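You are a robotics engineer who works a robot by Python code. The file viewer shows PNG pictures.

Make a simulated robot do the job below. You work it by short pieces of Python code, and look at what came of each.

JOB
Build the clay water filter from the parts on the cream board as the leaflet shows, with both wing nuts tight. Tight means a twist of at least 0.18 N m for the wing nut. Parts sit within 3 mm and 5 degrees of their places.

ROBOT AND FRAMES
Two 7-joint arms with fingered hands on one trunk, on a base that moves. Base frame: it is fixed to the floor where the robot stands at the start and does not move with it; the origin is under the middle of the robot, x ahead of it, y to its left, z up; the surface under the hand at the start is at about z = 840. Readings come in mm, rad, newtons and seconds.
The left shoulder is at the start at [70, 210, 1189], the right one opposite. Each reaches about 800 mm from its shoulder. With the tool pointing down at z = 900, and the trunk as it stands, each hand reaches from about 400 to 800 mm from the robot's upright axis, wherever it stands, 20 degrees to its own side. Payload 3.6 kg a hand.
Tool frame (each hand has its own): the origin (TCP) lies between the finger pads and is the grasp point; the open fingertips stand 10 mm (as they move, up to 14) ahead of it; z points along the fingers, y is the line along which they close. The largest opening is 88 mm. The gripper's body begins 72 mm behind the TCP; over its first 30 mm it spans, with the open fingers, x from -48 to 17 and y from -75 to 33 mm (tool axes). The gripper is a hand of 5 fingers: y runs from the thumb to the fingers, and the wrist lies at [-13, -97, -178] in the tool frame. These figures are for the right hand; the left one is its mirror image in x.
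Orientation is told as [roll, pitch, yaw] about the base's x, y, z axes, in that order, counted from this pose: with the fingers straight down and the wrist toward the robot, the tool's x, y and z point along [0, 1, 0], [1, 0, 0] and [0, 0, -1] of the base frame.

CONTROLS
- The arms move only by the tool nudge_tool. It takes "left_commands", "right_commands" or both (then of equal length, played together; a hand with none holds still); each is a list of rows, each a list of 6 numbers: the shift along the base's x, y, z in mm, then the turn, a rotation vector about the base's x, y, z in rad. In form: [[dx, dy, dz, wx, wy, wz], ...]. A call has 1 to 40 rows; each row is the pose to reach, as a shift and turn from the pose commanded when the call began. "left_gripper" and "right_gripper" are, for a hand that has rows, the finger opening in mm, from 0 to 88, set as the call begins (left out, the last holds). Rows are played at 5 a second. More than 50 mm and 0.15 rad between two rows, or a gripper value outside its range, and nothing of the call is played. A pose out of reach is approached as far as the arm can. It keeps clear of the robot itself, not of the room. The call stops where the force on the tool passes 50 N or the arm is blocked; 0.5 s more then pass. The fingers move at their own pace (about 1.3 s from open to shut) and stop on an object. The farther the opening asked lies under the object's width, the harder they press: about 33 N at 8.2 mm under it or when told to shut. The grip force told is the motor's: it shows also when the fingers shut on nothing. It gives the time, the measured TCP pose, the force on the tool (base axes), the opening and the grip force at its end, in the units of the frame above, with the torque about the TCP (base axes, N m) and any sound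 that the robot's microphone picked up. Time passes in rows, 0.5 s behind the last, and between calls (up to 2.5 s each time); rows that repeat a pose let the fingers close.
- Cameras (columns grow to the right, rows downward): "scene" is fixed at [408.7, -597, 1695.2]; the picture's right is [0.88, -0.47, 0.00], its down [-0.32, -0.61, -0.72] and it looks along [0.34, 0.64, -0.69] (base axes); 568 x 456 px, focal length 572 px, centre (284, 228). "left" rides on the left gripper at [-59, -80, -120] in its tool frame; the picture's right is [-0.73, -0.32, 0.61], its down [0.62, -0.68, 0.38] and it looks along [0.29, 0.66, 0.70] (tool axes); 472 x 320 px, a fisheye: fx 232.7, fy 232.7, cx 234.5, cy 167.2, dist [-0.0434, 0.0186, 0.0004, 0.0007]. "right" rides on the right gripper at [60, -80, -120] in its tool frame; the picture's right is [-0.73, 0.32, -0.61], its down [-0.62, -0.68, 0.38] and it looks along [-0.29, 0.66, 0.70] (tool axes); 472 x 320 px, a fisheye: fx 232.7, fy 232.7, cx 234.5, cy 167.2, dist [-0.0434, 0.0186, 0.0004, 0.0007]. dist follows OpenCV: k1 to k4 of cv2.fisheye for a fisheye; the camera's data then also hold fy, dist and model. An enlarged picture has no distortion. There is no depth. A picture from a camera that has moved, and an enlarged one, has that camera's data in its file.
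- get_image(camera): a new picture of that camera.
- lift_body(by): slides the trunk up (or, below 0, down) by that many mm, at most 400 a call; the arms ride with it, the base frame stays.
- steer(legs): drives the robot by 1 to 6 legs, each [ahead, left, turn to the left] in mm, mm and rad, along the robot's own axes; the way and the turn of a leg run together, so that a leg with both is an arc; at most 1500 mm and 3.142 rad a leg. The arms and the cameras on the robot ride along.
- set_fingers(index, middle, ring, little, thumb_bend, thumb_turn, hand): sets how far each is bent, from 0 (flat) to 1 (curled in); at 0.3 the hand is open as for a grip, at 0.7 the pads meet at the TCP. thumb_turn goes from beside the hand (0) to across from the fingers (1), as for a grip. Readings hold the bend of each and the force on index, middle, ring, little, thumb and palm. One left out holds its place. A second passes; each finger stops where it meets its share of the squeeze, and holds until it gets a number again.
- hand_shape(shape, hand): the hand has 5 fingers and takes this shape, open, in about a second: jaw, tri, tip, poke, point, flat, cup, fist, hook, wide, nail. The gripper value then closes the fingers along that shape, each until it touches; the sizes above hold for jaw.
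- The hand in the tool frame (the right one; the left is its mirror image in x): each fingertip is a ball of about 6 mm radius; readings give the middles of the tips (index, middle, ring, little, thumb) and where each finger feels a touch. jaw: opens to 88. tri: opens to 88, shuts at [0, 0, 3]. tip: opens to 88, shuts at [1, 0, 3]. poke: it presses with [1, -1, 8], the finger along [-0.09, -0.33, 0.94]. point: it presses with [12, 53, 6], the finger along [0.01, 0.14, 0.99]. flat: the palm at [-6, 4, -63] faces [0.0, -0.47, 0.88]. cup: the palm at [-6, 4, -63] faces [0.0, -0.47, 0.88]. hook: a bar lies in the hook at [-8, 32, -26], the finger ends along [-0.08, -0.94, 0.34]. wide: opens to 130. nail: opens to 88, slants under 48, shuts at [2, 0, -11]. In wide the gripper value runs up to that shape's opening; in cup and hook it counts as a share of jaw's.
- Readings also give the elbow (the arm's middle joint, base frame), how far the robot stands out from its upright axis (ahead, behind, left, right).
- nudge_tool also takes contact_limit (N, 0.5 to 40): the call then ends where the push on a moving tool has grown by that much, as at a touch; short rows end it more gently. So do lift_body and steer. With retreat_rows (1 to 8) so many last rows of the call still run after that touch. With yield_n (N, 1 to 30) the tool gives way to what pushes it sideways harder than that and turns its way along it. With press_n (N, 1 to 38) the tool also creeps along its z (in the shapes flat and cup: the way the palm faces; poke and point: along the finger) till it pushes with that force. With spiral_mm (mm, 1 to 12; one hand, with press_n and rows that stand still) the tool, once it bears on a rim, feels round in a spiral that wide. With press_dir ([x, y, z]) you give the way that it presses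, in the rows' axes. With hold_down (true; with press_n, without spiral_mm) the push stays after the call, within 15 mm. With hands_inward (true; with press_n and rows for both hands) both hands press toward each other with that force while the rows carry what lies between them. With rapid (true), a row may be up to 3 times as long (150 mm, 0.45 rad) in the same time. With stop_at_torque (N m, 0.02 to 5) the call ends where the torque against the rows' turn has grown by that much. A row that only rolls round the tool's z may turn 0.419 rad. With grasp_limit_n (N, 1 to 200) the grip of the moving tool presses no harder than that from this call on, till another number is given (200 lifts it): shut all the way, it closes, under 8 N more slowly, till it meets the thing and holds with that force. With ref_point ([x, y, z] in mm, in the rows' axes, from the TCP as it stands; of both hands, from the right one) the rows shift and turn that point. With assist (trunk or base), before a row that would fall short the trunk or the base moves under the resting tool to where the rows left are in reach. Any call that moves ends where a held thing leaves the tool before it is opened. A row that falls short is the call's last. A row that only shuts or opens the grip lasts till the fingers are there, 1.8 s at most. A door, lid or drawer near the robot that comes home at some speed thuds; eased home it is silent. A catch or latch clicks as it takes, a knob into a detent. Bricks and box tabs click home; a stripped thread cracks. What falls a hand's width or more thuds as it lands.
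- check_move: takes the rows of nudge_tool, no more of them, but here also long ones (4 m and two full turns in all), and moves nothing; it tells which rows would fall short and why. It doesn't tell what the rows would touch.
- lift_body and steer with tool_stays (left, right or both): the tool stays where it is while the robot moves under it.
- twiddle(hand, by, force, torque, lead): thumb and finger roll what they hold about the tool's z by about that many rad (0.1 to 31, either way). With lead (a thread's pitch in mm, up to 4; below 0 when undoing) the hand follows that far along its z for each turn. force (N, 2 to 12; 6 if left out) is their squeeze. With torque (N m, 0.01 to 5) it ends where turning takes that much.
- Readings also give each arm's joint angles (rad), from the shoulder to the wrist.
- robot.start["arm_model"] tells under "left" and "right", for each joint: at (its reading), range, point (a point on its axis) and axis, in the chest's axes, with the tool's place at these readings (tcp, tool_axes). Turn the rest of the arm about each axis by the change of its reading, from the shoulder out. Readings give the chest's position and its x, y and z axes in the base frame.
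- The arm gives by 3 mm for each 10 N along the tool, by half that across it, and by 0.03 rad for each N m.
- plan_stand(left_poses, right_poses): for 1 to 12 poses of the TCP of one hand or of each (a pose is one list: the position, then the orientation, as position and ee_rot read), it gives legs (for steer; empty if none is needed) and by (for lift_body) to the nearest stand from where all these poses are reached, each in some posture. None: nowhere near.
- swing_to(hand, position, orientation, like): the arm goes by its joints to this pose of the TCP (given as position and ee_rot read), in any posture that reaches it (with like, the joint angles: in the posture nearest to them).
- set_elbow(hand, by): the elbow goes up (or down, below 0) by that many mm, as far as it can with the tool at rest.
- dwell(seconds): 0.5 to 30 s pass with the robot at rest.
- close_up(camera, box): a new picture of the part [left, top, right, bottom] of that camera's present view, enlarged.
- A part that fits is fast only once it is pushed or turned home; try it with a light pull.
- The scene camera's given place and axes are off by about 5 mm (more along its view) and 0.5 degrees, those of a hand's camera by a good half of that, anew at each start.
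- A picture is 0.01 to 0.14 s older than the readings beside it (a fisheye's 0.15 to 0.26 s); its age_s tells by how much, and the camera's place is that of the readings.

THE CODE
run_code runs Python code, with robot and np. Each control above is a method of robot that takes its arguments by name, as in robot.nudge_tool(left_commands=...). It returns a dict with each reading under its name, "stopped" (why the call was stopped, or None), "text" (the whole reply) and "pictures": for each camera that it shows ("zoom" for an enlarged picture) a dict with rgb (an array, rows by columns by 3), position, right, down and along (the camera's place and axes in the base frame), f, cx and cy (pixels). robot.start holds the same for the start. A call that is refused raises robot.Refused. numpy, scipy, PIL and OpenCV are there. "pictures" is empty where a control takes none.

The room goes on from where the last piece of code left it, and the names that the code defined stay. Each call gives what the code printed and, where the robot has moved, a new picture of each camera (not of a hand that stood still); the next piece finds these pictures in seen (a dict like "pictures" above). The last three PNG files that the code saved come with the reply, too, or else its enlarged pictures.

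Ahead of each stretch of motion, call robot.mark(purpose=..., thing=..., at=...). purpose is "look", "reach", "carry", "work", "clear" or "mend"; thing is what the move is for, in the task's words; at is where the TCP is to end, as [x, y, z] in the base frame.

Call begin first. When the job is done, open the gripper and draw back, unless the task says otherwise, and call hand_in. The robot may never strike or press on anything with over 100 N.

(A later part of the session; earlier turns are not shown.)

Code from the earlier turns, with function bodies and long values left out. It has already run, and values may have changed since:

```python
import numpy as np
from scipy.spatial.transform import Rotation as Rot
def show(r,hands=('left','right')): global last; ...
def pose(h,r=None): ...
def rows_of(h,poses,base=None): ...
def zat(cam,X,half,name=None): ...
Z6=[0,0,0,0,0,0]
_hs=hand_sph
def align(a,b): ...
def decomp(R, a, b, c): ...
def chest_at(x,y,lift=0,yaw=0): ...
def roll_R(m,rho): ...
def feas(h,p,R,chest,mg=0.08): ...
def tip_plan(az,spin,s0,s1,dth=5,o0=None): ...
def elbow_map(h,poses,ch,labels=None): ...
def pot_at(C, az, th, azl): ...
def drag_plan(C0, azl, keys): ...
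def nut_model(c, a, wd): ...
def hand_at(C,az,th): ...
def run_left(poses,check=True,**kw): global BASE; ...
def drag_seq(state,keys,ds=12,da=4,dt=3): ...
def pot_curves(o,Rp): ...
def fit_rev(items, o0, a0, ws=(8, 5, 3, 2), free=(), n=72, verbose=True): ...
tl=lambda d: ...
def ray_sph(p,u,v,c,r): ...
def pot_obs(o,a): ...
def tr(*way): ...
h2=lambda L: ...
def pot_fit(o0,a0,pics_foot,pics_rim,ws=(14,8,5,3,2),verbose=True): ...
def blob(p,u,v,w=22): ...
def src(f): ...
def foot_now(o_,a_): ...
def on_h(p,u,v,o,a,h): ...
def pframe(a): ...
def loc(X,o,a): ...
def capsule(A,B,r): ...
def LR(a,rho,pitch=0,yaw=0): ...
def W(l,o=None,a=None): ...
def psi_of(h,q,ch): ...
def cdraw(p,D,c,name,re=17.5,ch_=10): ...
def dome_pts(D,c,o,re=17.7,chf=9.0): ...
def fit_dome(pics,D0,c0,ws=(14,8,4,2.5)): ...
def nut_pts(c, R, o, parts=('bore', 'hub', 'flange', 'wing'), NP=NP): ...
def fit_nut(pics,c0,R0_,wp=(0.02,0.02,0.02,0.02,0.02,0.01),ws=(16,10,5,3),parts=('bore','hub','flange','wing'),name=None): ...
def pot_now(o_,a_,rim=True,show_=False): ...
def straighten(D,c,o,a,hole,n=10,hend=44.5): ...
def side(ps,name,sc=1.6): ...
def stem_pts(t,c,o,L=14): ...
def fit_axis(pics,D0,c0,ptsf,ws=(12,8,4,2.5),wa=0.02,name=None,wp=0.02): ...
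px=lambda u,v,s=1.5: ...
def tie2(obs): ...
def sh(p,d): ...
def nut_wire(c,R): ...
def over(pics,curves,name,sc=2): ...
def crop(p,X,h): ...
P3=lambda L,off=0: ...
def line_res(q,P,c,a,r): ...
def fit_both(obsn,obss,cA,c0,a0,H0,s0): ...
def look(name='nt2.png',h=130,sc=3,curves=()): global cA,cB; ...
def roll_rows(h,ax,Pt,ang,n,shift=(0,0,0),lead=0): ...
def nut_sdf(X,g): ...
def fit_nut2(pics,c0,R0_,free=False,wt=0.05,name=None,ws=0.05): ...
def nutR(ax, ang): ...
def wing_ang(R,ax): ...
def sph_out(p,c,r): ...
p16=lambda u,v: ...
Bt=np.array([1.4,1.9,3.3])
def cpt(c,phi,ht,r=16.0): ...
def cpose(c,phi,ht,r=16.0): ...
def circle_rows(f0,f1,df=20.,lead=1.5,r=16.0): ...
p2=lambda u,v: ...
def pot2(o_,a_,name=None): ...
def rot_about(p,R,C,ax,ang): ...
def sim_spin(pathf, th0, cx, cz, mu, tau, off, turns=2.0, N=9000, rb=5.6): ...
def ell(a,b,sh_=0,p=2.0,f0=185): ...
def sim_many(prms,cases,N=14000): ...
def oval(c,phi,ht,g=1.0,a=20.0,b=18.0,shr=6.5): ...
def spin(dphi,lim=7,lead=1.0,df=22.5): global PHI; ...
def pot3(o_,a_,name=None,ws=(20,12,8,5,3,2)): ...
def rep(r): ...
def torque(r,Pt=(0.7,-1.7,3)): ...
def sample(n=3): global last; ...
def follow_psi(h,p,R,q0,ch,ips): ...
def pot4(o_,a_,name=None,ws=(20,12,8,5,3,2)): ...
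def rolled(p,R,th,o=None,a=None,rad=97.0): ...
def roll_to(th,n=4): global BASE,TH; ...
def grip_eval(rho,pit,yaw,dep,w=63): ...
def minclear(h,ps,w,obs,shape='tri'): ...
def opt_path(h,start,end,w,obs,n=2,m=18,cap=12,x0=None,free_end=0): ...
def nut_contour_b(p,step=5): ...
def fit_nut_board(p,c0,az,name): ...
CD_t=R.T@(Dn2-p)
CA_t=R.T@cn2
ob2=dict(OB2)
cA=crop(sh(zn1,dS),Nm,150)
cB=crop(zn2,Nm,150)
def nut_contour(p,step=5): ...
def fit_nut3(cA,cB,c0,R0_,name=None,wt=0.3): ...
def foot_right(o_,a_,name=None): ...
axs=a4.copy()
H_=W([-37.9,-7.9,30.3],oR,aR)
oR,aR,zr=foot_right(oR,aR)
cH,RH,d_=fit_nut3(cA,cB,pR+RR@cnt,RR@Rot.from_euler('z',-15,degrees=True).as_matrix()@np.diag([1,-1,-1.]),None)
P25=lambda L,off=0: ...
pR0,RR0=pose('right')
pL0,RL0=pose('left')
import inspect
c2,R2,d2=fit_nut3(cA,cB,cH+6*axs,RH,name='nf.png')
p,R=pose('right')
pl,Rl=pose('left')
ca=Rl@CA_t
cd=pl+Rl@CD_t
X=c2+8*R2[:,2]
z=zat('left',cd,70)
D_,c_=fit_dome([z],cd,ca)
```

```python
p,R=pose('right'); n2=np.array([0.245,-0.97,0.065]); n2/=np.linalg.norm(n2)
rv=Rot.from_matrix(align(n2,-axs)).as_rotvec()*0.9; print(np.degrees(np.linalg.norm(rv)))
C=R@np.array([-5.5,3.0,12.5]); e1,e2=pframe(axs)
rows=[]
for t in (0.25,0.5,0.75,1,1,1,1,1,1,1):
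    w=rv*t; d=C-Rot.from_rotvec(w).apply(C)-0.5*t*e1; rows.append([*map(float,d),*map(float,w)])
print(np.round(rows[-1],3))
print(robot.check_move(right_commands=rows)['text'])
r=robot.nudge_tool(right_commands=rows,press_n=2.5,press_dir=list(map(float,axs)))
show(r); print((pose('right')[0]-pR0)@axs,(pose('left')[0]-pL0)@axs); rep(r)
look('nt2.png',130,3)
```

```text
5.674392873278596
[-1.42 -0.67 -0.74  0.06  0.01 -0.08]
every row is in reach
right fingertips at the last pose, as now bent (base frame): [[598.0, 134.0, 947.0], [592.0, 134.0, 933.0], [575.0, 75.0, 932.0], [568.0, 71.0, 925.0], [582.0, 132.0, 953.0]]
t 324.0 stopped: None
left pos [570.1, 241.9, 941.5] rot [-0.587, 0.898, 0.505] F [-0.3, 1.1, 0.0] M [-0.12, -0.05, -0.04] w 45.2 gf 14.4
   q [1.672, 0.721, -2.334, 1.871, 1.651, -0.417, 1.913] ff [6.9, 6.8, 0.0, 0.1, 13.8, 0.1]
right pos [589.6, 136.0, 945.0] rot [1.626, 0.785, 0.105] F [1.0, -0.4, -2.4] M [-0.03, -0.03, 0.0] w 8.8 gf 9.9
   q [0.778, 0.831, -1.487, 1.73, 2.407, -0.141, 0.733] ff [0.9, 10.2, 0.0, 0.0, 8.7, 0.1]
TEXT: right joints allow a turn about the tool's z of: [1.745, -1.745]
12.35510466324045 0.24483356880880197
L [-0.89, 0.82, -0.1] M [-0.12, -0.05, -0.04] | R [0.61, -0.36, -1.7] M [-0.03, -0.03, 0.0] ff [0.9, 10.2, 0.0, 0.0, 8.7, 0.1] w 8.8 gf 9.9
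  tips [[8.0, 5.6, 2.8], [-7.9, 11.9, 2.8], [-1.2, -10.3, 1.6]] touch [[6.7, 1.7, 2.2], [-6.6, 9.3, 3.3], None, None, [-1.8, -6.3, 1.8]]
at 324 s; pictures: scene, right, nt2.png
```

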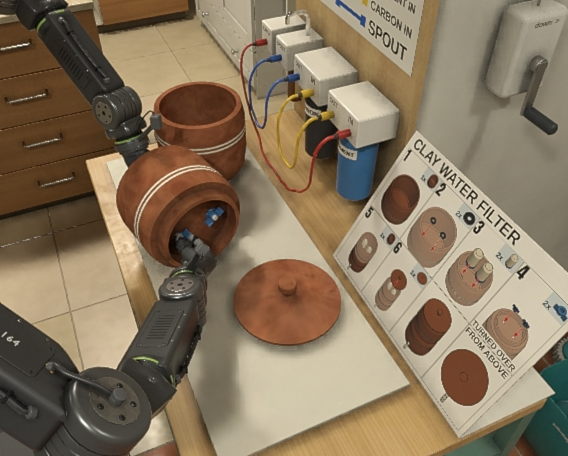

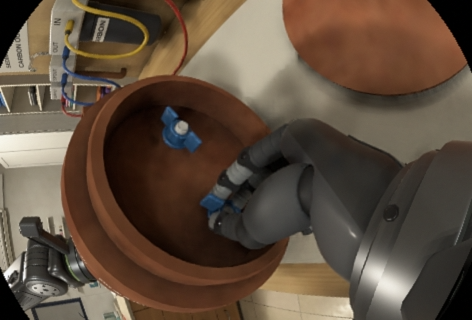

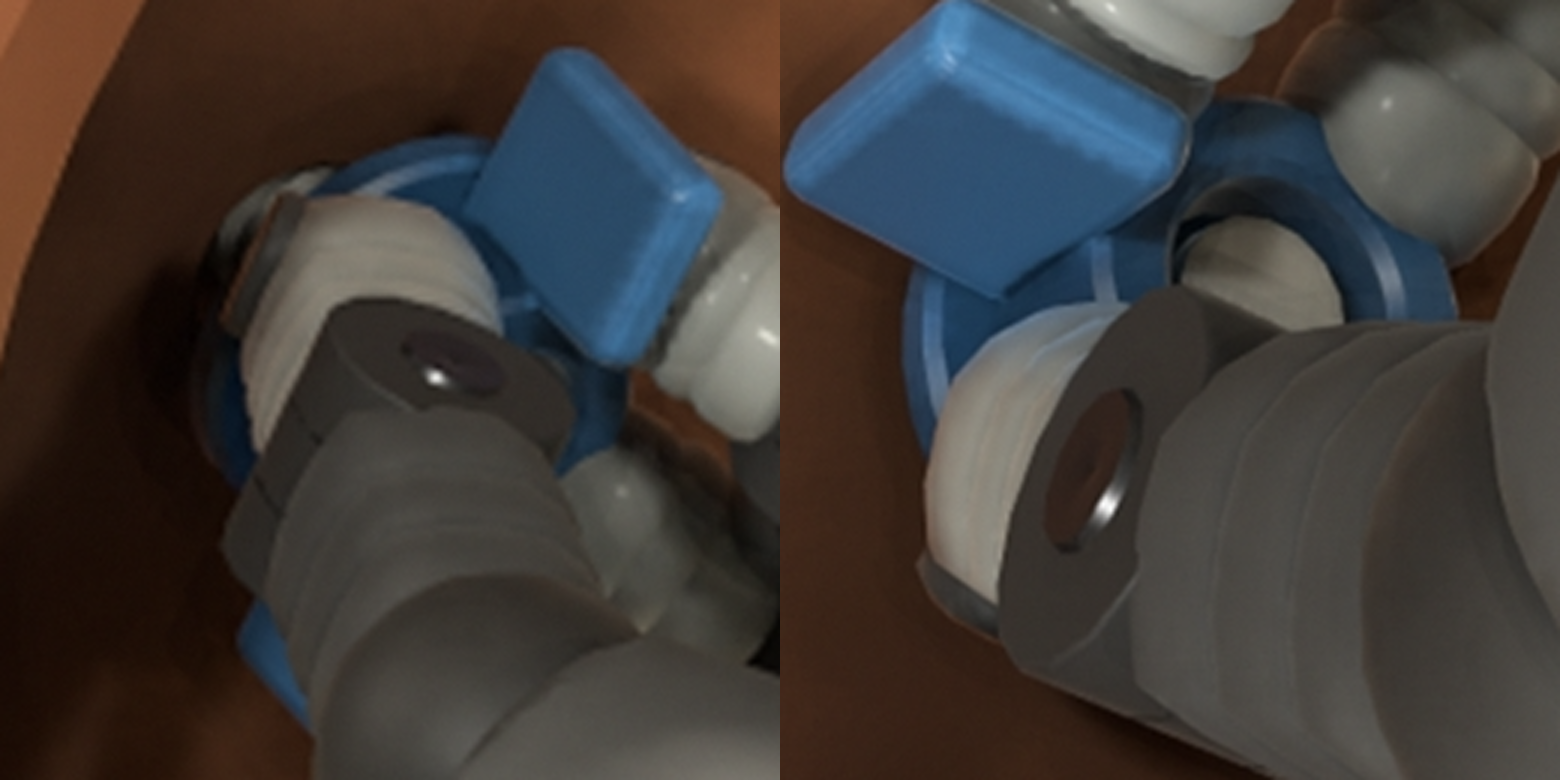

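```python
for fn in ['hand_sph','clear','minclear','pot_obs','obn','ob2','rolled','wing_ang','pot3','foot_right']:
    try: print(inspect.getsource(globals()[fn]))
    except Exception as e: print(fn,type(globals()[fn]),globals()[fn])
c3,R3,d3=fit_nut3(cA,cB,c2+6.5*axs,align(R2[:,2],-axs)@R2,name='nf.png',wt=0.1)
print(c3,R3[:,2],loc(c3,H_,axs), 'tilt',np.degrees(np.arccos(-R3[:,2]@axs)))
p,R=pose('right'); print('nut in tool',(c3-p)@R, R.T@R3[:,2])
```

```text
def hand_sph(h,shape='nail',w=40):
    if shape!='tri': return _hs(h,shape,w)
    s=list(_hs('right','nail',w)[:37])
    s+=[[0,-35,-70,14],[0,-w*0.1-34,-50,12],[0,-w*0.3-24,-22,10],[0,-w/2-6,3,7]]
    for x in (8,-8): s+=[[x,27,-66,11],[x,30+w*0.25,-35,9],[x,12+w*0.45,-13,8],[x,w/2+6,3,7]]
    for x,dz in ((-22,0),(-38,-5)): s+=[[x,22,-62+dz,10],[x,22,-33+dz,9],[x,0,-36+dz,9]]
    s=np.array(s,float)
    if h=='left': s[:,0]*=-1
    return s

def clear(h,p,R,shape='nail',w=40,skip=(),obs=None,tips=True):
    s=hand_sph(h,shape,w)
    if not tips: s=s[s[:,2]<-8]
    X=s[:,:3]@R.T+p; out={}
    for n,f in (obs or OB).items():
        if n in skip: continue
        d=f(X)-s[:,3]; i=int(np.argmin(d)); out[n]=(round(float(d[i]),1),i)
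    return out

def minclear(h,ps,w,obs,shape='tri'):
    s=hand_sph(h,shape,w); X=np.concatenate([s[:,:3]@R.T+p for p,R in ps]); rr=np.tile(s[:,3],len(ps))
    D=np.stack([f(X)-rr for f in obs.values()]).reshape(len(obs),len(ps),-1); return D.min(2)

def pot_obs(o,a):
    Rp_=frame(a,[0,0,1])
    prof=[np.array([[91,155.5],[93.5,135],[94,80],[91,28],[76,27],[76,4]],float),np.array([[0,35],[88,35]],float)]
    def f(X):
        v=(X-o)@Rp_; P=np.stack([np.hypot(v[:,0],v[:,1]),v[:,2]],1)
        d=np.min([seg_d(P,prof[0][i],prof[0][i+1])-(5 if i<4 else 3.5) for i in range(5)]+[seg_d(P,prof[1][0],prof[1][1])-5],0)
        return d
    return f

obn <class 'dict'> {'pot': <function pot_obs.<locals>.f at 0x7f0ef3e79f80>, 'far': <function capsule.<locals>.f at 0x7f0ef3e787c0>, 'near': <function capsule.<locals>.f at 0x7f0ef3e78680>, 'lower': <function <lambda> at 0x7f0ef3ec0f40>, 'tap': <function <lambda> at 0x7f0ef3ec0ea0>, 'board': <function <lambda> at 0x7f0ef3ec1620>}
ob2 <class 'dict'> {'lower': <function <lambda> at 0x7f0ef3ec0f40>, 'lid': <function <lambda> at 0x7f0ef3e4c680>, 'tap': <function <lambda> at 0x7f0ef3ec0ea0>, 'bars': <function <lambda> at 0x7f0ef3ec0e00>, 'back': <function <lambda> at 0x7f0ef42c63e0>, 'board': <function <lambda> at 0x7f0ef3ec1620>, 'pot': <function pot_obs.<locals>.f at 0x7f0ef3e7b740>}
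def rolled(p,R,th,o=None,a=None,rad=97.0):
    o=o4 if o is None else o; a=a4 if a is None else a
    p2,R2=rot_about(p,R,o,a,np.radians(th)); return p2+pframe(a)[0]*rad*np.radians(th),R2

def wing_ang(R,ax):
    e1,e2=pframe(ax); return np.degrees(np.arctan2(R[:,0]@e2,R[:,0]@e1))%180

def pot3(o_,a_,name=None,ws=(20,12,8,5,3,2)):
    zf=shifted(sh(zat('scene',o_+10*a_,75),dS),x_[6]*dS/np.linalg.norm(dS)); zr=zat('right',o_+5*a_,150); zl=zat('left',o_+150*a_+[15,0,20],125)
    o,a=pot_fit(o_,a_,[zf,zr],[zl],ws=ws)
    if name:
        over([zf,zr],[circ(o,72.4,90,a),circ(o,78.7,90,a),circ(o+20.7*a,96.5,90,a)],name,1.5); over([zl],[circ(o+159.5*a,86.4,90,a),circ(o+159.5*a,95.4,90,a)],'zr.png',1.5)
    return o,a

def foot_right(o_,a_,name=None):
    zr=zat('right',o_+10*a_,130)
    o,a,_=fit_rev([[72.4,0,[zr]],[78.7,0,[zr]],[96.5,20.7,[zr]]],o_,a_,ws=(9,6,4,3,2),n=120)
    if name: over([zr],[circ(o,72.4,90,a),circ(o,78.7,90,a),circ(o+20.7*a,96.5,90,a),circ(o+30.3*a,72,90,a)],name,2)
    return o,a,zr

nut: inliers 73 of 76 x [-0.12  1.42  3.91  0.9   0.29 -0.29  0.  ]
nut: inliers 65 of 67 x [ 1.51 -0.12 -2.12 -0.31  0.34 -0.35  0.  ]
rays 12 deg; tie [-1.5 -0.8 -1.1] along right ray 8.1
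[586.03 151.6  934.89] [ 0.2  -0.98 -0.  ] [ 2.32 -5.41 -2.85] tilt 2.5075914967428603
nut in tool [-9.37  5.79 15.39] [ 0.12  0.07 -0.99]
at 324 s; pictures: nf.png
```

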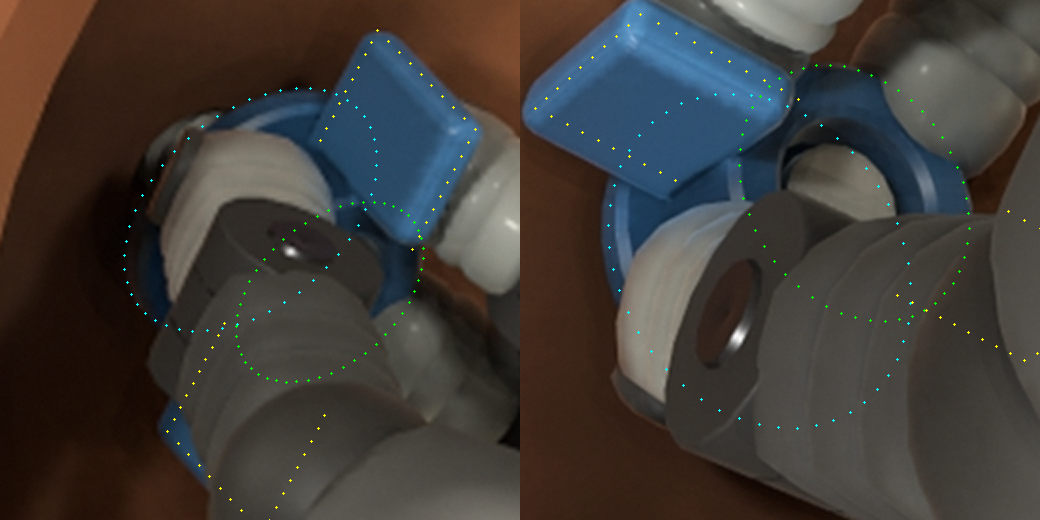

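```python
p,R=pose('right'); Pt=(-4.5,1.6,3)
rows=roll_rows('right',axs,Pt,1.4,11)
ps=[(p+np.array(r_[:3]),Rot.from_rotvec(r_[3:]).as_matrix()@R) for r_ in rows]
ob=dict(ob2); ob['pot']=pot_obs(oR,aR)
print(list(ob)); print(minclear('right',[(p,R)]+ps,10,ob).round(0))
print(robot.check_move(right_commands=rows)['text'])
```

```text
['lower', 'lid', 'tap', 'bars', 'back', 'board', 'pot']
[[212. 212. 212. 212. 213. 213. 214. 215. 216. 215. 214. 213.]
 [ 57.  58.  59.  58.  58.  58.  58.  59.  60.  62.  64.  54.]
 [282. 282. 282. 282. 282. 282. 282. 282. 282. 282. 282. 282.]
 [ 29.  31.  34.  38.  42.  42.  42.  43.  43.  42.  42.  42.]
 [220. 222. 224. 226. 229. 219. 205. 192. 179. 167. 157. 148.]
 [ 37.  39.  42.  46.  48.  48.  49.  48.  48.  48.  48.  49.]
 [  8.   8.   7.   7.   7.   7.   7.   7.   7.   7.   7.   7.]]
every row is in reach
right fingertips at the last pose, as now bent (base frame): [[594.0, 138.0, 931.0], [577.0, 137.0, 935.0], [582.0, 81.0, 961.0], [574.0, 77.0, 967.0], [595.0, 139.0, 949.0]]
at 324 s; pictures: scene
```

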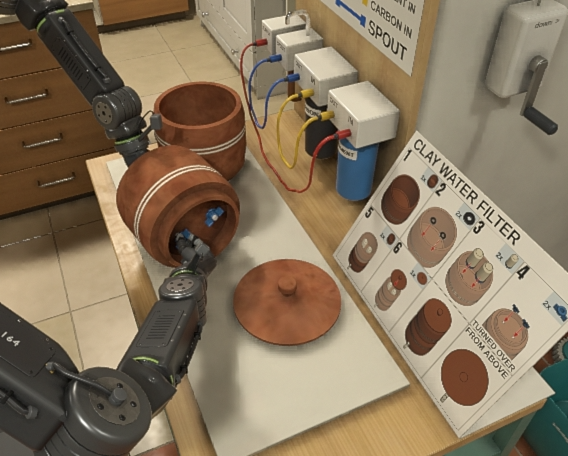

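```python
robot.mark(purpose='work',thing='second wing nut',at=list(map(float,ps[-1][0])))
R_ref=R.copy()
r=robot.nudge_tool(right_commands=rows,press_n=2.5,press_dir=list(map(float,axs)))
show(r); print((pose('right')[0]-pR0)@axs,(pose('left')[0]-pL0)@axs); rep(r)
look('nt2.png',130,3)
```

```text
t 326.8 stopped: None
left pos [570.6, 243.0, 941.0] rot [-0.589, 0.902, 0.506] F [-1.3, 1.8, 0.4] M [-0.13, 0.03, -0.05] w 45.2 gf 14.1
   q [1.674, 0.723, -2.334, 1.873, 1.651, -0.417, 1.913] ff [6.6, 7.3, 0.0, 0.0, 14.3, 0.1]
right pos [590.5, 136.6, 941.4] rot [-1.415, 0.958, -2.905] F [0.4, -2.5, -3.1] M [0.01, -0.03, 0.01] w 8.6 gf 13.8
   q [1.396, 0.496, -2.138, 1.286, 2.808, -1.007, 1.855] ff [4.5, 9.0, 0.0, 0.0, 11.6, 0.0]
TEXT: right joints allow a turn about the tool's z of: [0.349, -3.142]
12.805569733620546 1.2521534097574314
L [-1.3, 1.8, 0.4] M [-0.13, 0.03, -0.05] | R [0.4, -2.5, -3.1] M [0.01, -0.03, 0.01] ff [4.5, 9.0, 0.0, 0.0, 11.6, 0.0] w 8.6 gf 13.8
  tips [[7.3, 4.0, 1.8], [-11.0, 10.7, 2.5], [-0.2, -10.2, 2.4]] touch [[7.6, 1.5, 1.7], [-10.3, 8.2, 1.7], None, None, [-1.2, -7.7, 2.3]]
at 327 s; pictures: scene, right, nt2.png
```

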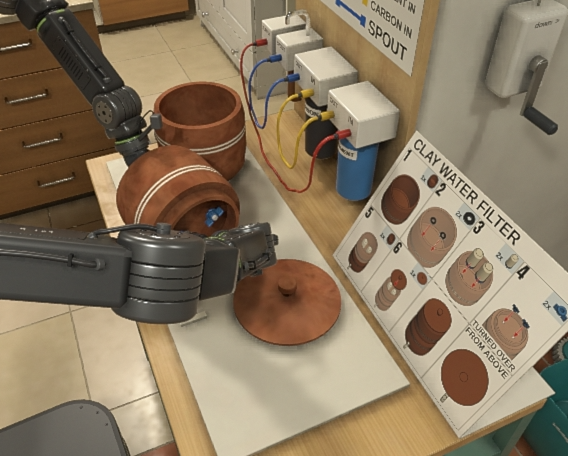

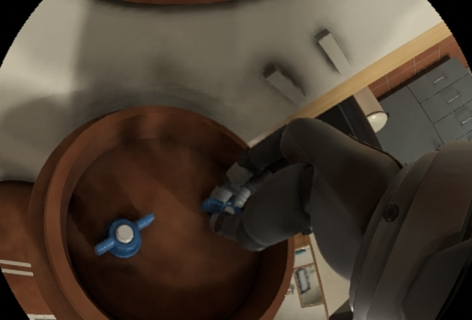

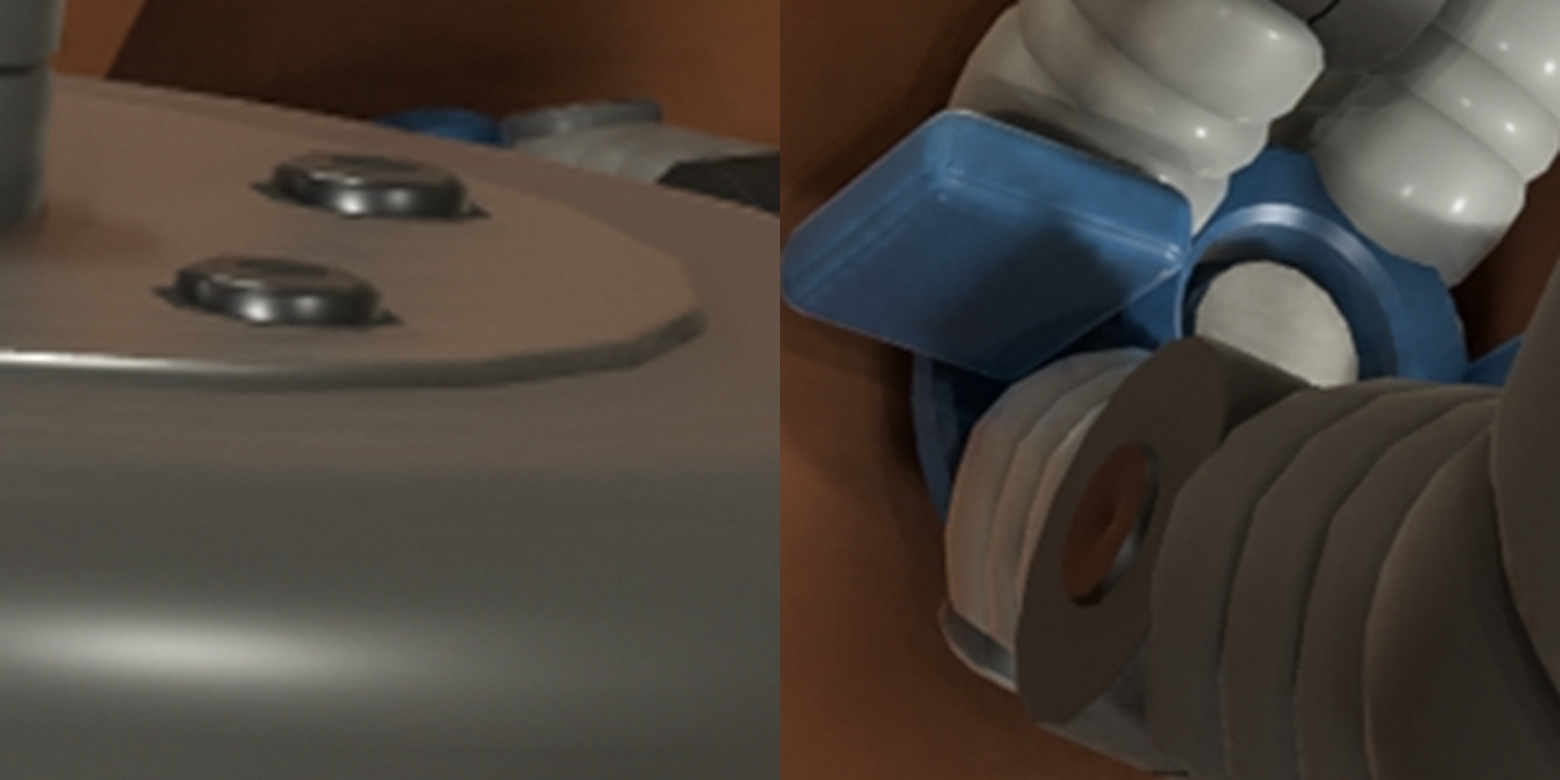

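```python
b0=cB
rows=[[*map(float,-axs*s+np.array([0,0,-0.5])),0,0,0] for s in (1.2,2.4,3.5,3.5,3.5)]
r=robot.nudge_tool(right_commands=rows); show(r); rep(r); print((pose('right')[0]-pR0)@axs,(pose('left')[0]-pL0)@axs)
look('nt2.png',130,3); side([b0,cB],'nt2.png',3)
```

```text
t 328.0 stopped: None
left pos [570.3, 241.6, 941.3] rot [-0.59, 0.9, 0.504] F [-0.3, -0.9, 0.4] M [-0.09, -0.05, -0.09] w 45.2 gf 14.0
   q [1.677, 0.721, -2.334, 1.874, 1.648, -0.417, 1.92] ff [7.1, 6.9, 0.0, 0.0, 13.9, 0.0]
right pos [591.6, 134.8, 941.6] rot [-1.418, 0.956, -2.909] F [-0.8, 1.8, -2.1] M [-0.01, 0.02, 0.0] w 8.1 gf 14.0
   q [1.358, 0.52, -2.063, 1.286, 2.731, -1.028, 1.901] ff [4.9, 9.0, 0.0, 0.0, 11.9, 0.1]
TEXT: right joints allow a turn about the tool's z of: [0.349, -3.142]
L [-0.64, -1.04, -0.37] M [-0.09, -0.05, -0.09] | R [-0.98, 1.48, -1.88] M [-0.01, 0.02, 0.0] ff [4.9, 9.0, 0.0, 0.0, 11.9, 0.1] w 8.1 gf 14.0
  tips [[7.4, 5.1, 1.5], [-9.0, 11.4, 1.9], [1.2, -10.0, 2.1]] touch [[7.7, 2.8, 2.1], [-6.4, 7.6, 2.4], None, None, [-0.3, -6.5, 2.2]]
10.854543735271454 -0.08296739050907037
at 328 s; pictures: scene, nt2.png
```

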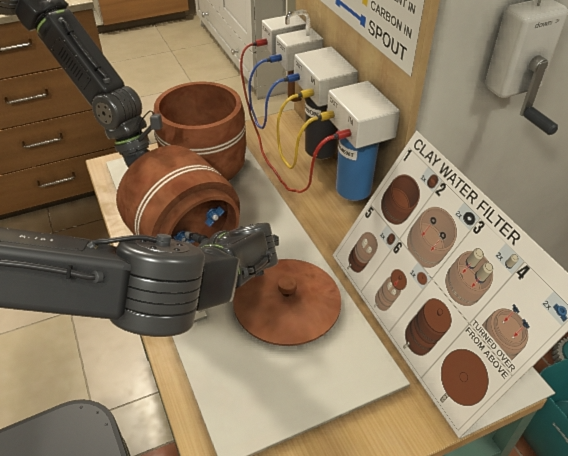

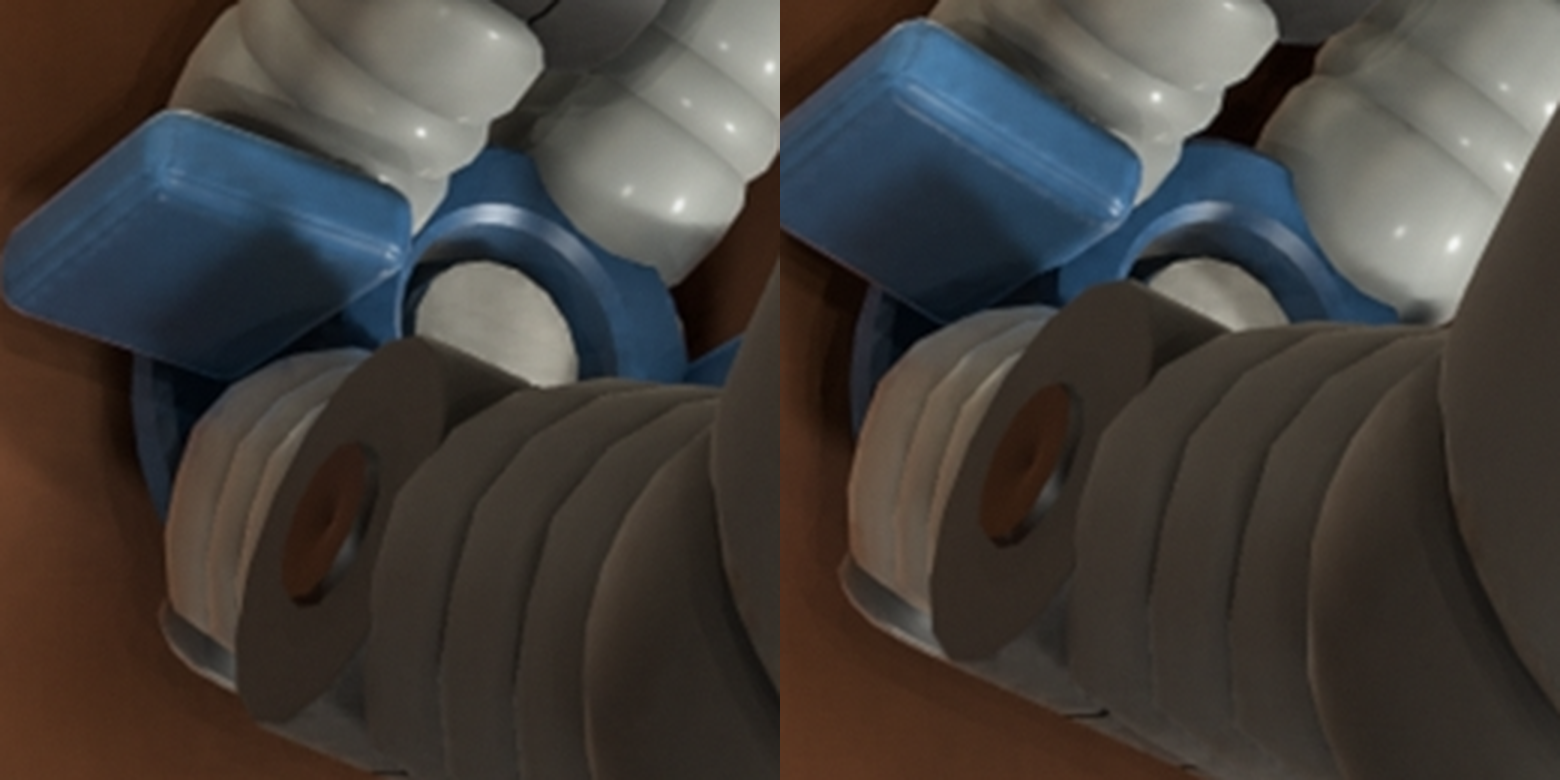

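```python
b0=cB
rows=[[*map(float,-axs*s),0,0,0] for s in (1.2,2.2,2.2,2.2)]
r=robot.nudge_tool(right_commands=rows); show(r); rep(r); print((pose('right')[0]-pR0)@axs,(pose('left')[0]-pL0)@axs)
look('nt2.png',130,3); side([b0,cB],'nt2.png',3)
```

```text
t 328.9 stopped: None
left pos [570.4, 241.4, 941.3] rot [-0.592, 0.899, 0.503] F [-0.8, -2.7, 0.6] M [-0.13, -0.07, -0.07] w 45.2 gf 14.3
   q [1.672, 0.719, -2.335, 1.871, 1.644, -0.414, 1.92] ff [6.8, 6.9, 0.1, 0.1, 14.1, 0.0]
right pos [591.9, 134.7, 941.5] rot [-1.419, 0.956, -2.909] F [0.0, 3.9, -1.2] M [-0.01, 0.03, 0.02] w 8.6 gf 13.7
   q [1.319, 0.536, -1.998, 1.283, 2.667, -1.045, 1.932] ff [4.3, 9.2, 0.0, 0.0, 12.6, 0.0]
TEXT: right joints allow a turn about the tool's z of: [0.349, -3.142]
L [0.4, -2.91, 0.24] M [-0.13, -0.07, -0.07] | R [0.26, 4.47, -1.53] M [-0.01, 0.03, 0.02] ff [4.3, 9.2, 0.0, 0.0, 12.6, 0.0] w 8.6 gf 13.7
  tips [[7.4, 5.1, 1.5], [-9.0, 11.4, 1.9], [-0.9, -10.2, 1.9]] touch [[6.8, 0.5, 2.3], [-8.5, 8.5, 3.0], None, None, [-1.1, -7.6, 3.0]]
10.708457314529854 -0.29624144420160176
at 329 s; pictures: scene, nt2.png
```

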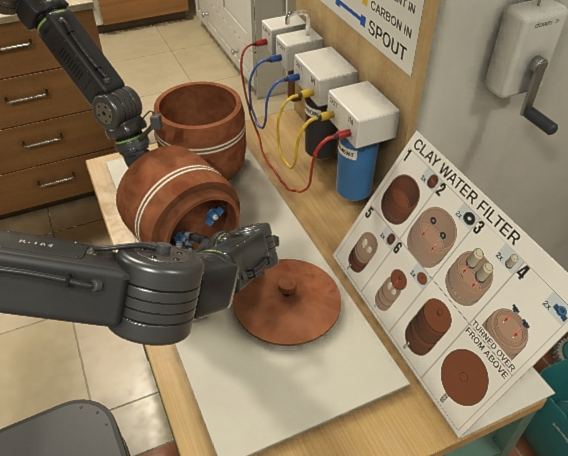

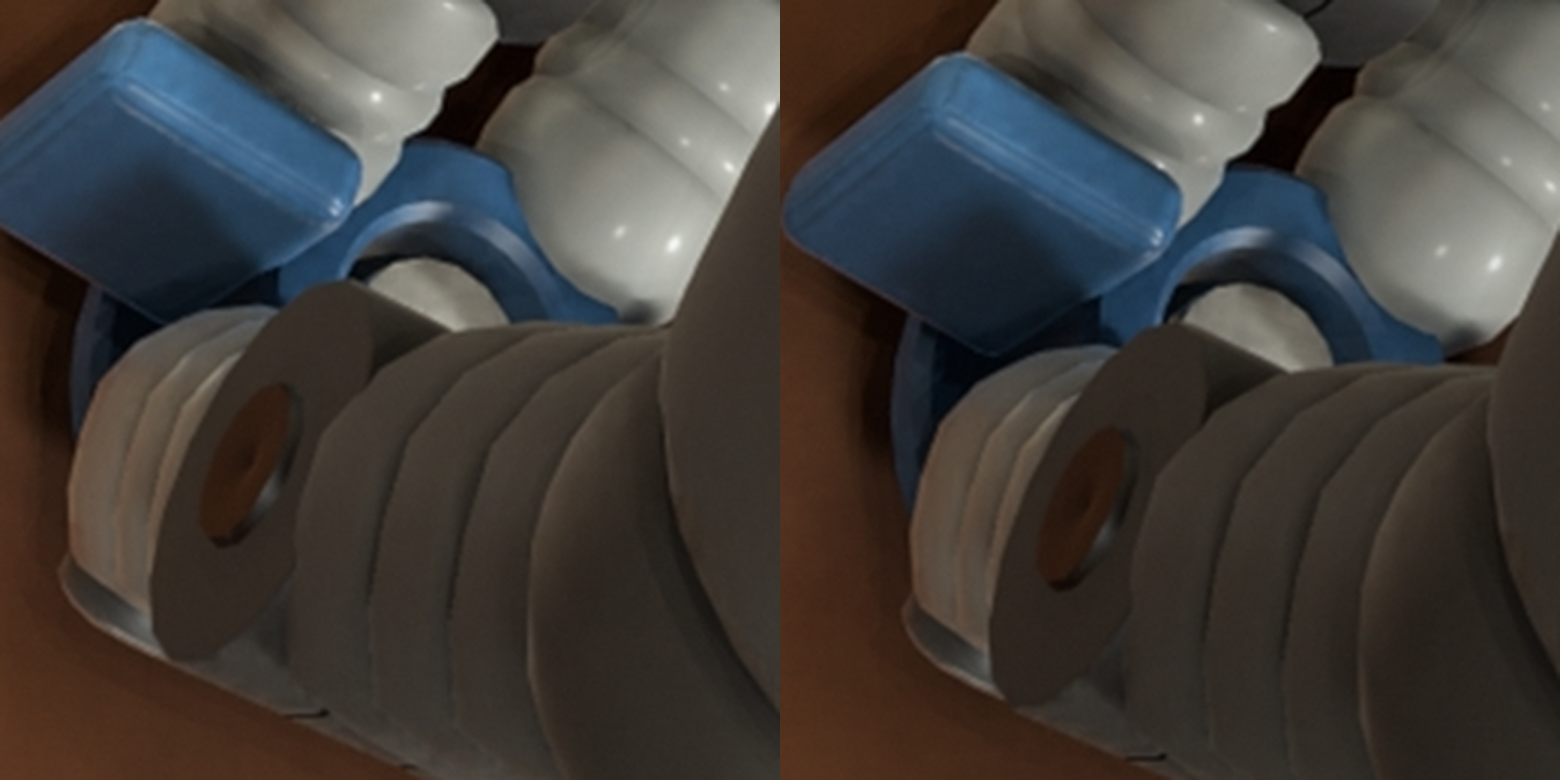

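```python
import re
def poke_sph():
    s=list(_hs('right','nail',10)[:37])
    s+=[[0,-35,-70,14],[0,-34,-50,12],[4,-20,-26,11],[5,-3,-34,7]]
    s+=[[1.4,1.9,3.3,6.2],[2.3,5.2,-6,7],[3.5,9,-16,8],[6,22,-36,9],[7,25,-62,11]]
    for x,dz in ((-8,4),(-22,0),(-38,-5)): s+=[[x,22,-62+dz,10],[x,22,-37+dz,9],[x,0,-42+dz,9]]
    return np.array(s,float)
PS=poke_sph()
def spinR(rho,tilt=8):
    return roll_R(axs,rho)@Rot.from_rotvec([-np.radians(tilt),0,0]).as_matrix()
def set_e(rho):
    global e1,e2
    a,b=pframe(axs); t=-np.radians(85-rho); e1=np.cos(t)*a+np.sin(t)*b; e2=-np.sin(t)*a+np.cos(t)*b
print(roll_R(axs,0).round(2),spinR(0).round(2))
ob=dict(ob2); ob['pot']=pot_obs(oR,aR)
print(list(ob))
for rho in (-35,-20,-10,0,10,20,30,45):
    set_e(rho); R_=spinR(rho); out=[]
    for gap in (6,1):
        c=H_-gap*axs
        X=np.concatenate([PS[:,:3]@R_.T+oval(c,f,10)-R_@np.array(Bt) for f in range(0,360,15)]); rr=np.tile(PS[:,3],24)
        keep=np.tile(np.arange(len(PS))!=41,24)
        out.append([round(float((f(X)-rr)[keep].min()),1) for f in ob.values()]+[int(np.argmin(np.where(keep,ob['pot'](X)-rr,99))%len(PS))])
    print(rho,out[0][1:],out[1][1:])
```

```text
[[ 0.99  0.   -0.16]
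 [ 0.16 -0.    0.99]
 [ 0.   -1.    0.  ]] [[ 0.99  0.02 -0.16]
 [ 0.16 -0.14  0.98]
 [ 0.   -0.99 -0.14]]
['lower', 'lid', 'tap', 'bars', 'back', 'board', 'pot']
-35 [47.1, 290.2, 32.2, 124.6, 39.0, 10.1, 43] [50.2, 285.3, 32.1, 125.4, 39.0, 8.5, 43]
-20 [49.6, 289.9, 33.9, 146.1, 39.0, 11.4, 42] [52.0, 285.0, 33.7, 146.9, 39.0, 10.5, 43]
-10 [48.1, 289.7, 36.2, 163.4, 40.2, 10.3, 39] [51.0, 284.7, 36.0, 164.2, 40.2, 7.5, 39]
0 [47.5, 289.4, 35.6, 182.2, 41.8, 6.7, 39] [50.3, 284.5, 36.2, 183.0, 41.8, 3.5, 39]
10 [47.5, 289.2, 30.8, 202.6, 38.6, 3.9, 39] [50.2, 284.3, 30.8, 203.4, 38.6, 0.1, 39]
20 [48.5, 289.0, 25.9, 212.2, 33.7, 2.0, 39] [51.2, 284.1, 26.0, 212.9, 33.7, -2.5, 39]
30 [50.3, 288.9, 21.7, 209.4, 29.5, 1.0, 39] [52.8, 284.0, 21.8, 210.2, 29.5, -3.9, 39]
45 [49.3, 288.9, 16.9, 206.7, 24.7, 0.8, 39] [52.4, 283.9, 17.1, 207.5, 24.7, -4.2, 39]
at 329 s; pictures: none, as the robot has not moved
```

```python
PKS=PS.copy()
RHO=-12; set_e(RHO); Rs=spinR(RHO)
p,R=pose('right'); print(loc(p,H_,axs))
pb=H_-58*axs+np.array([3,0,0])-Rs@np.array(Bt)*0
ps=[(p,R),(p,R),(p-6*axs,R),(p-16*axs,R)]
mid=(p-28*axs,R@Rot.from_rotvec(0.33*Rot.from_matrix(R.T@Rs).as_rotvec()).as_matrix())
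mid2=(p-36*axs,R@Rot.from_rotvec(0.67*Rot.from_matrix(R.T@Rs).as_rotvec()).as_matrix())
ps+=[mid,mid2,(p-40*axs,Rs),(p-40*axs,Rs)]
print(np.degrees(np.linalg.norm(Rot.from_matrix(R.T@Rs).as_rotvec())))
print(minclear('right',ps,24,ob).round(0)[-1])
print(robot.check_move(right_commands=rows_of('right',ps))['text'])
```

```text
[  5.46   1.19 -20.46]
23.900732486977056
[ 9.  9. 13. 15. 22. 28. 33. 33.]
every row is in reach
right fingertips at the last pose, as now bent (base frame): [[603.0, 95.0, 934.0], [587.0, 91.0, 931.0], [588.0, 36.0, 956.0], [579.0, 31.0, 959.0], [599.0, 96.0, 950.0]]
at 329 s; pictures: scene
```

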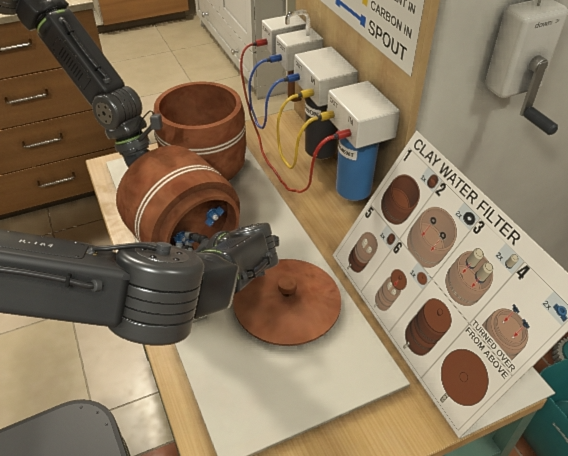

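```python
PS=np.radians(np.arange(-180,180,6))
ps=[(p,R),(p,R),(p-6*axs,R),(p-15*axs,R),(p-23*axs,mid[1]),(p-29*axs,mid2[1]),(p-32*axs,Rs)]
robot.mark(purpose='clear',thing='second wing nut',at=list(map(float,ps[-1][0])))
r=robot.nudge_tool(right_commands=rows_of('right',ps),left_commands=[Z6]*len(ps),right_gripper=24,grasp_limit_n=26); show(r)
robot.mark(purpose='reach',thing='second wing nut',at=list(map(float,H_-20*axs)))
r=robot.hand_shape(shape='poke',hand='right'); show(r); rep(r)
look('nt2.png',130,3)
```

```text
t 332.1 stopped: None
left pos [569.9, 241.5, 941.6] rot [-0.589, 0.899, 0.504] F [-1.1, -0.3, 0.9] M [-0.17, -0.01, -0.02] w 37.3 gf 25.8
   q [1.674, 0.723, -2.334, 1.873, 1.651, -0.417, 1.913] ff [12.6, 13.3, 0.0, 0.0, 26.3, 0.1]
right pos [597.0, 100.4, 939.4] rot [-1.009, 1.319, -2.408] F [-0.7, -0.3, 0.0] M [-0.01, 0.02, -0.02] w 23.8 gf 0.0
   q [1.276, 0.689, -1.864, 1.435, 2.351, -0.908, 1.765] ff [0.1, 0.0, 0.0, 0.0, 0.0, 0.1]
TEXT: left joints allow a turn about the tool's z of: [2.443, -1.571] | right joints allow a turn about the tool's z of: [0.698, -2.793]
t 333.7 stopped: None
left pos [570.3, 241.6, 941.2] rot [-0.588, 0.898, 0.508] F [-0.5, -0.1, 0.2] M [-0.05, -0.01, 0.0] w 37.4 gf 26.1
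   q [1.676, 0.721, -2.334, 1.873, 1.649, -0.419, 1.918] ff [12.6, 13.8, 0.1, 0.1, 26.1, 0.0]
right pos [597.2, 100.5, 939.3] rot [-1.011, 1.318, -2.41] F [-0.3, 0.3, -0.3] M [0.04, 0.0, -0.01] w 0.0 gf 0.0
   q [1.276, 0.691, -1.866, 1.436, 2.351, -0.908, 1.766] ff [0.0, 0.0, 0.0, 0.0, 0.0, 0.1]
L [-0.5, -0.1, 0.2] M [-0.05, -0.01, 0.0] | R [-0.3, 0.3, -0.3] M [0.04, 0.0, -0.01] ff [0.0, 0.0, 0.0, 0.0, 0.0, 0.1] w 0.0 gf 0.0
  tips [[0.9, 6.6, 4.2], [-7.5, -3.6, -34.5], [9.2, 1.3, -32.8]] touch None
at 334 s; pictures: scene, right, left, nt2.png
```

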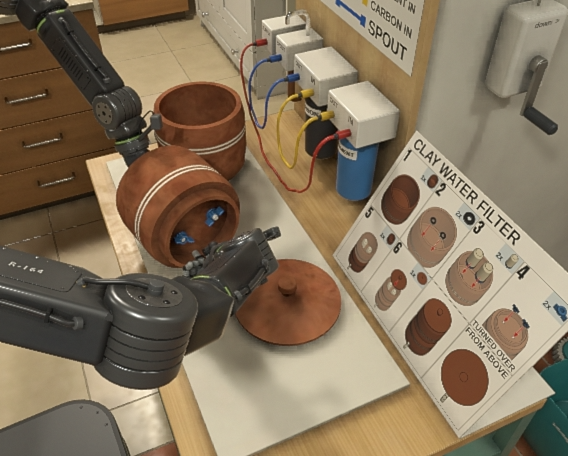

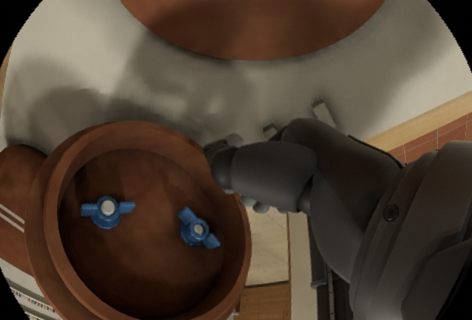

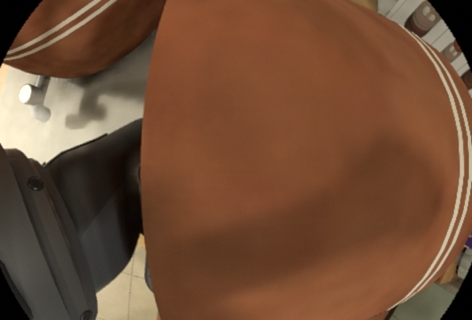

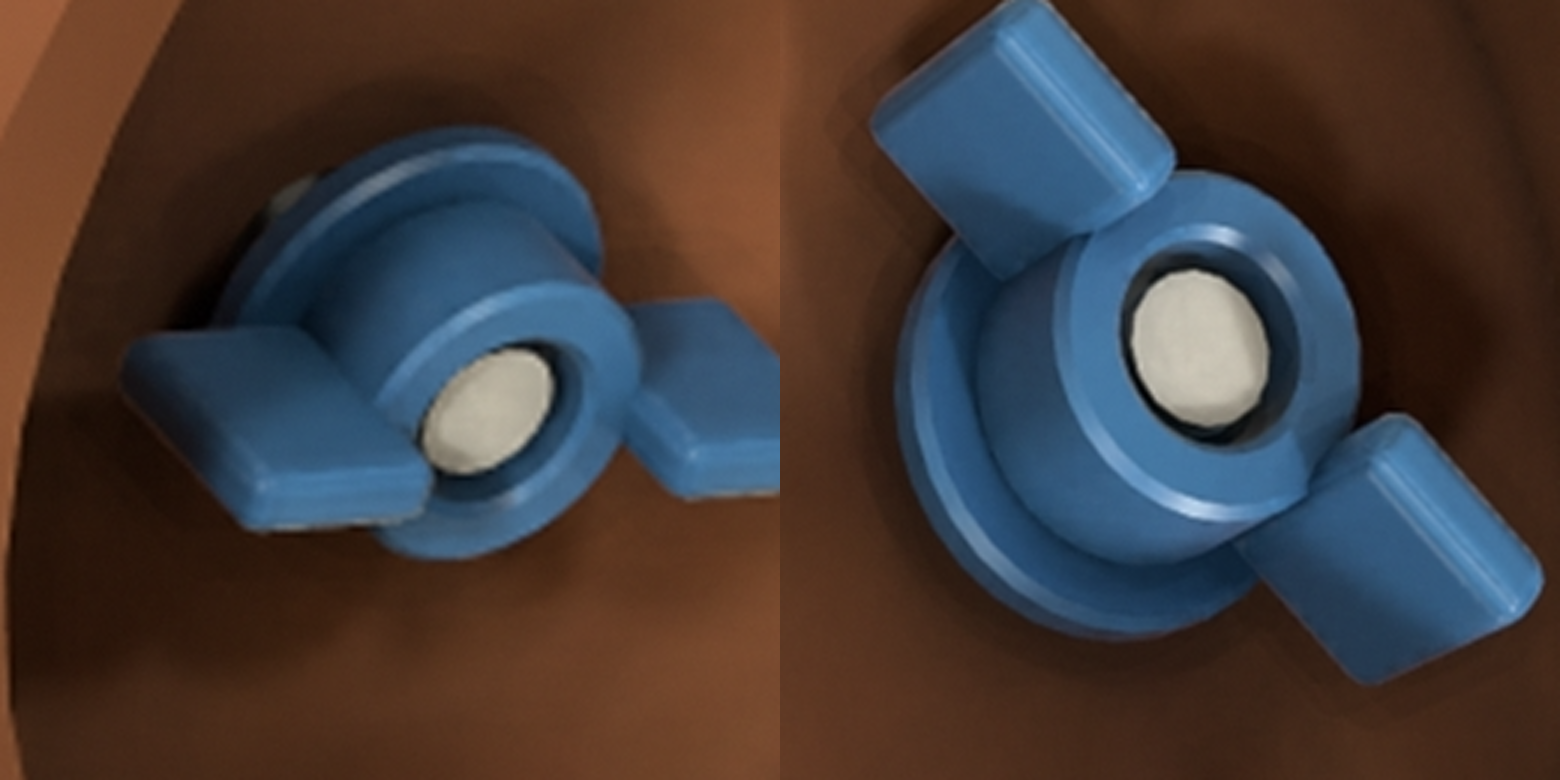

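```python
c4,R4,d4=fit_nut3(cA,cB,H_-6*axs,nutR(axs,160),name='nf.png',wt=0.1)
print(c4,R4[:,2],loc(c4,H_,axs),'tilt',np.degrees(np.arccos(-R4[:,2]@axs)),'wing',wing_ang(R4,axs))
o_,a_,zr=foot_right(oR,aR,'fr.png'); print(o_,a_,oR,aR,loc(c4,o_,a_))
cb,Rb,_,_=fit_nut2([cB],c4,R4,wt=0.1,ws=0.01); print(loc(cb,H_,axs),loc(cb,o_,a_),Rb[:,2])
```

```text
nut: inliers 230 of 230 x [-1.71 -0.89  1.9   0.5  -0.36 -2.89  0.  ]
nut: inliers 155 of 156 x [-1.97  0.33 -2.74  0.08 -0.28 -0.02  0.  ]
rays 45 deg; tie [-0.4 -0.9 -1. ] along right ray -0.4
[586.55 146.27 940.72] [ 0.19 -0.98  0.01] [ 2.    0.42 -8.19] tilt 2.0869095592377027 wing 151.68201789639835
rh [[72.4, 0.0], [78.7, 0.0], [96.5, 20.7]] [(0, 93, 0.15), (1, 92, 0.65), (2, 103, 0.5)]
[625.01 129.57 948.13] [-0.18  0.98 -0.01] [624.94 129.16 947.21] [-0.15  0.99 -0.  ] [-34.85  -7.22  23.37]
nut: inliers 230 of 230 x [ 0.02  0.2  -0.27  0.04  0.04 -0.05  0.  ]
[ 1.88  0.24 -7.93] [-34.97  -7.39  23.63] [ 0.19 -0.98  0.02]
at 334 s; pictures: nf.png, fr.png
```

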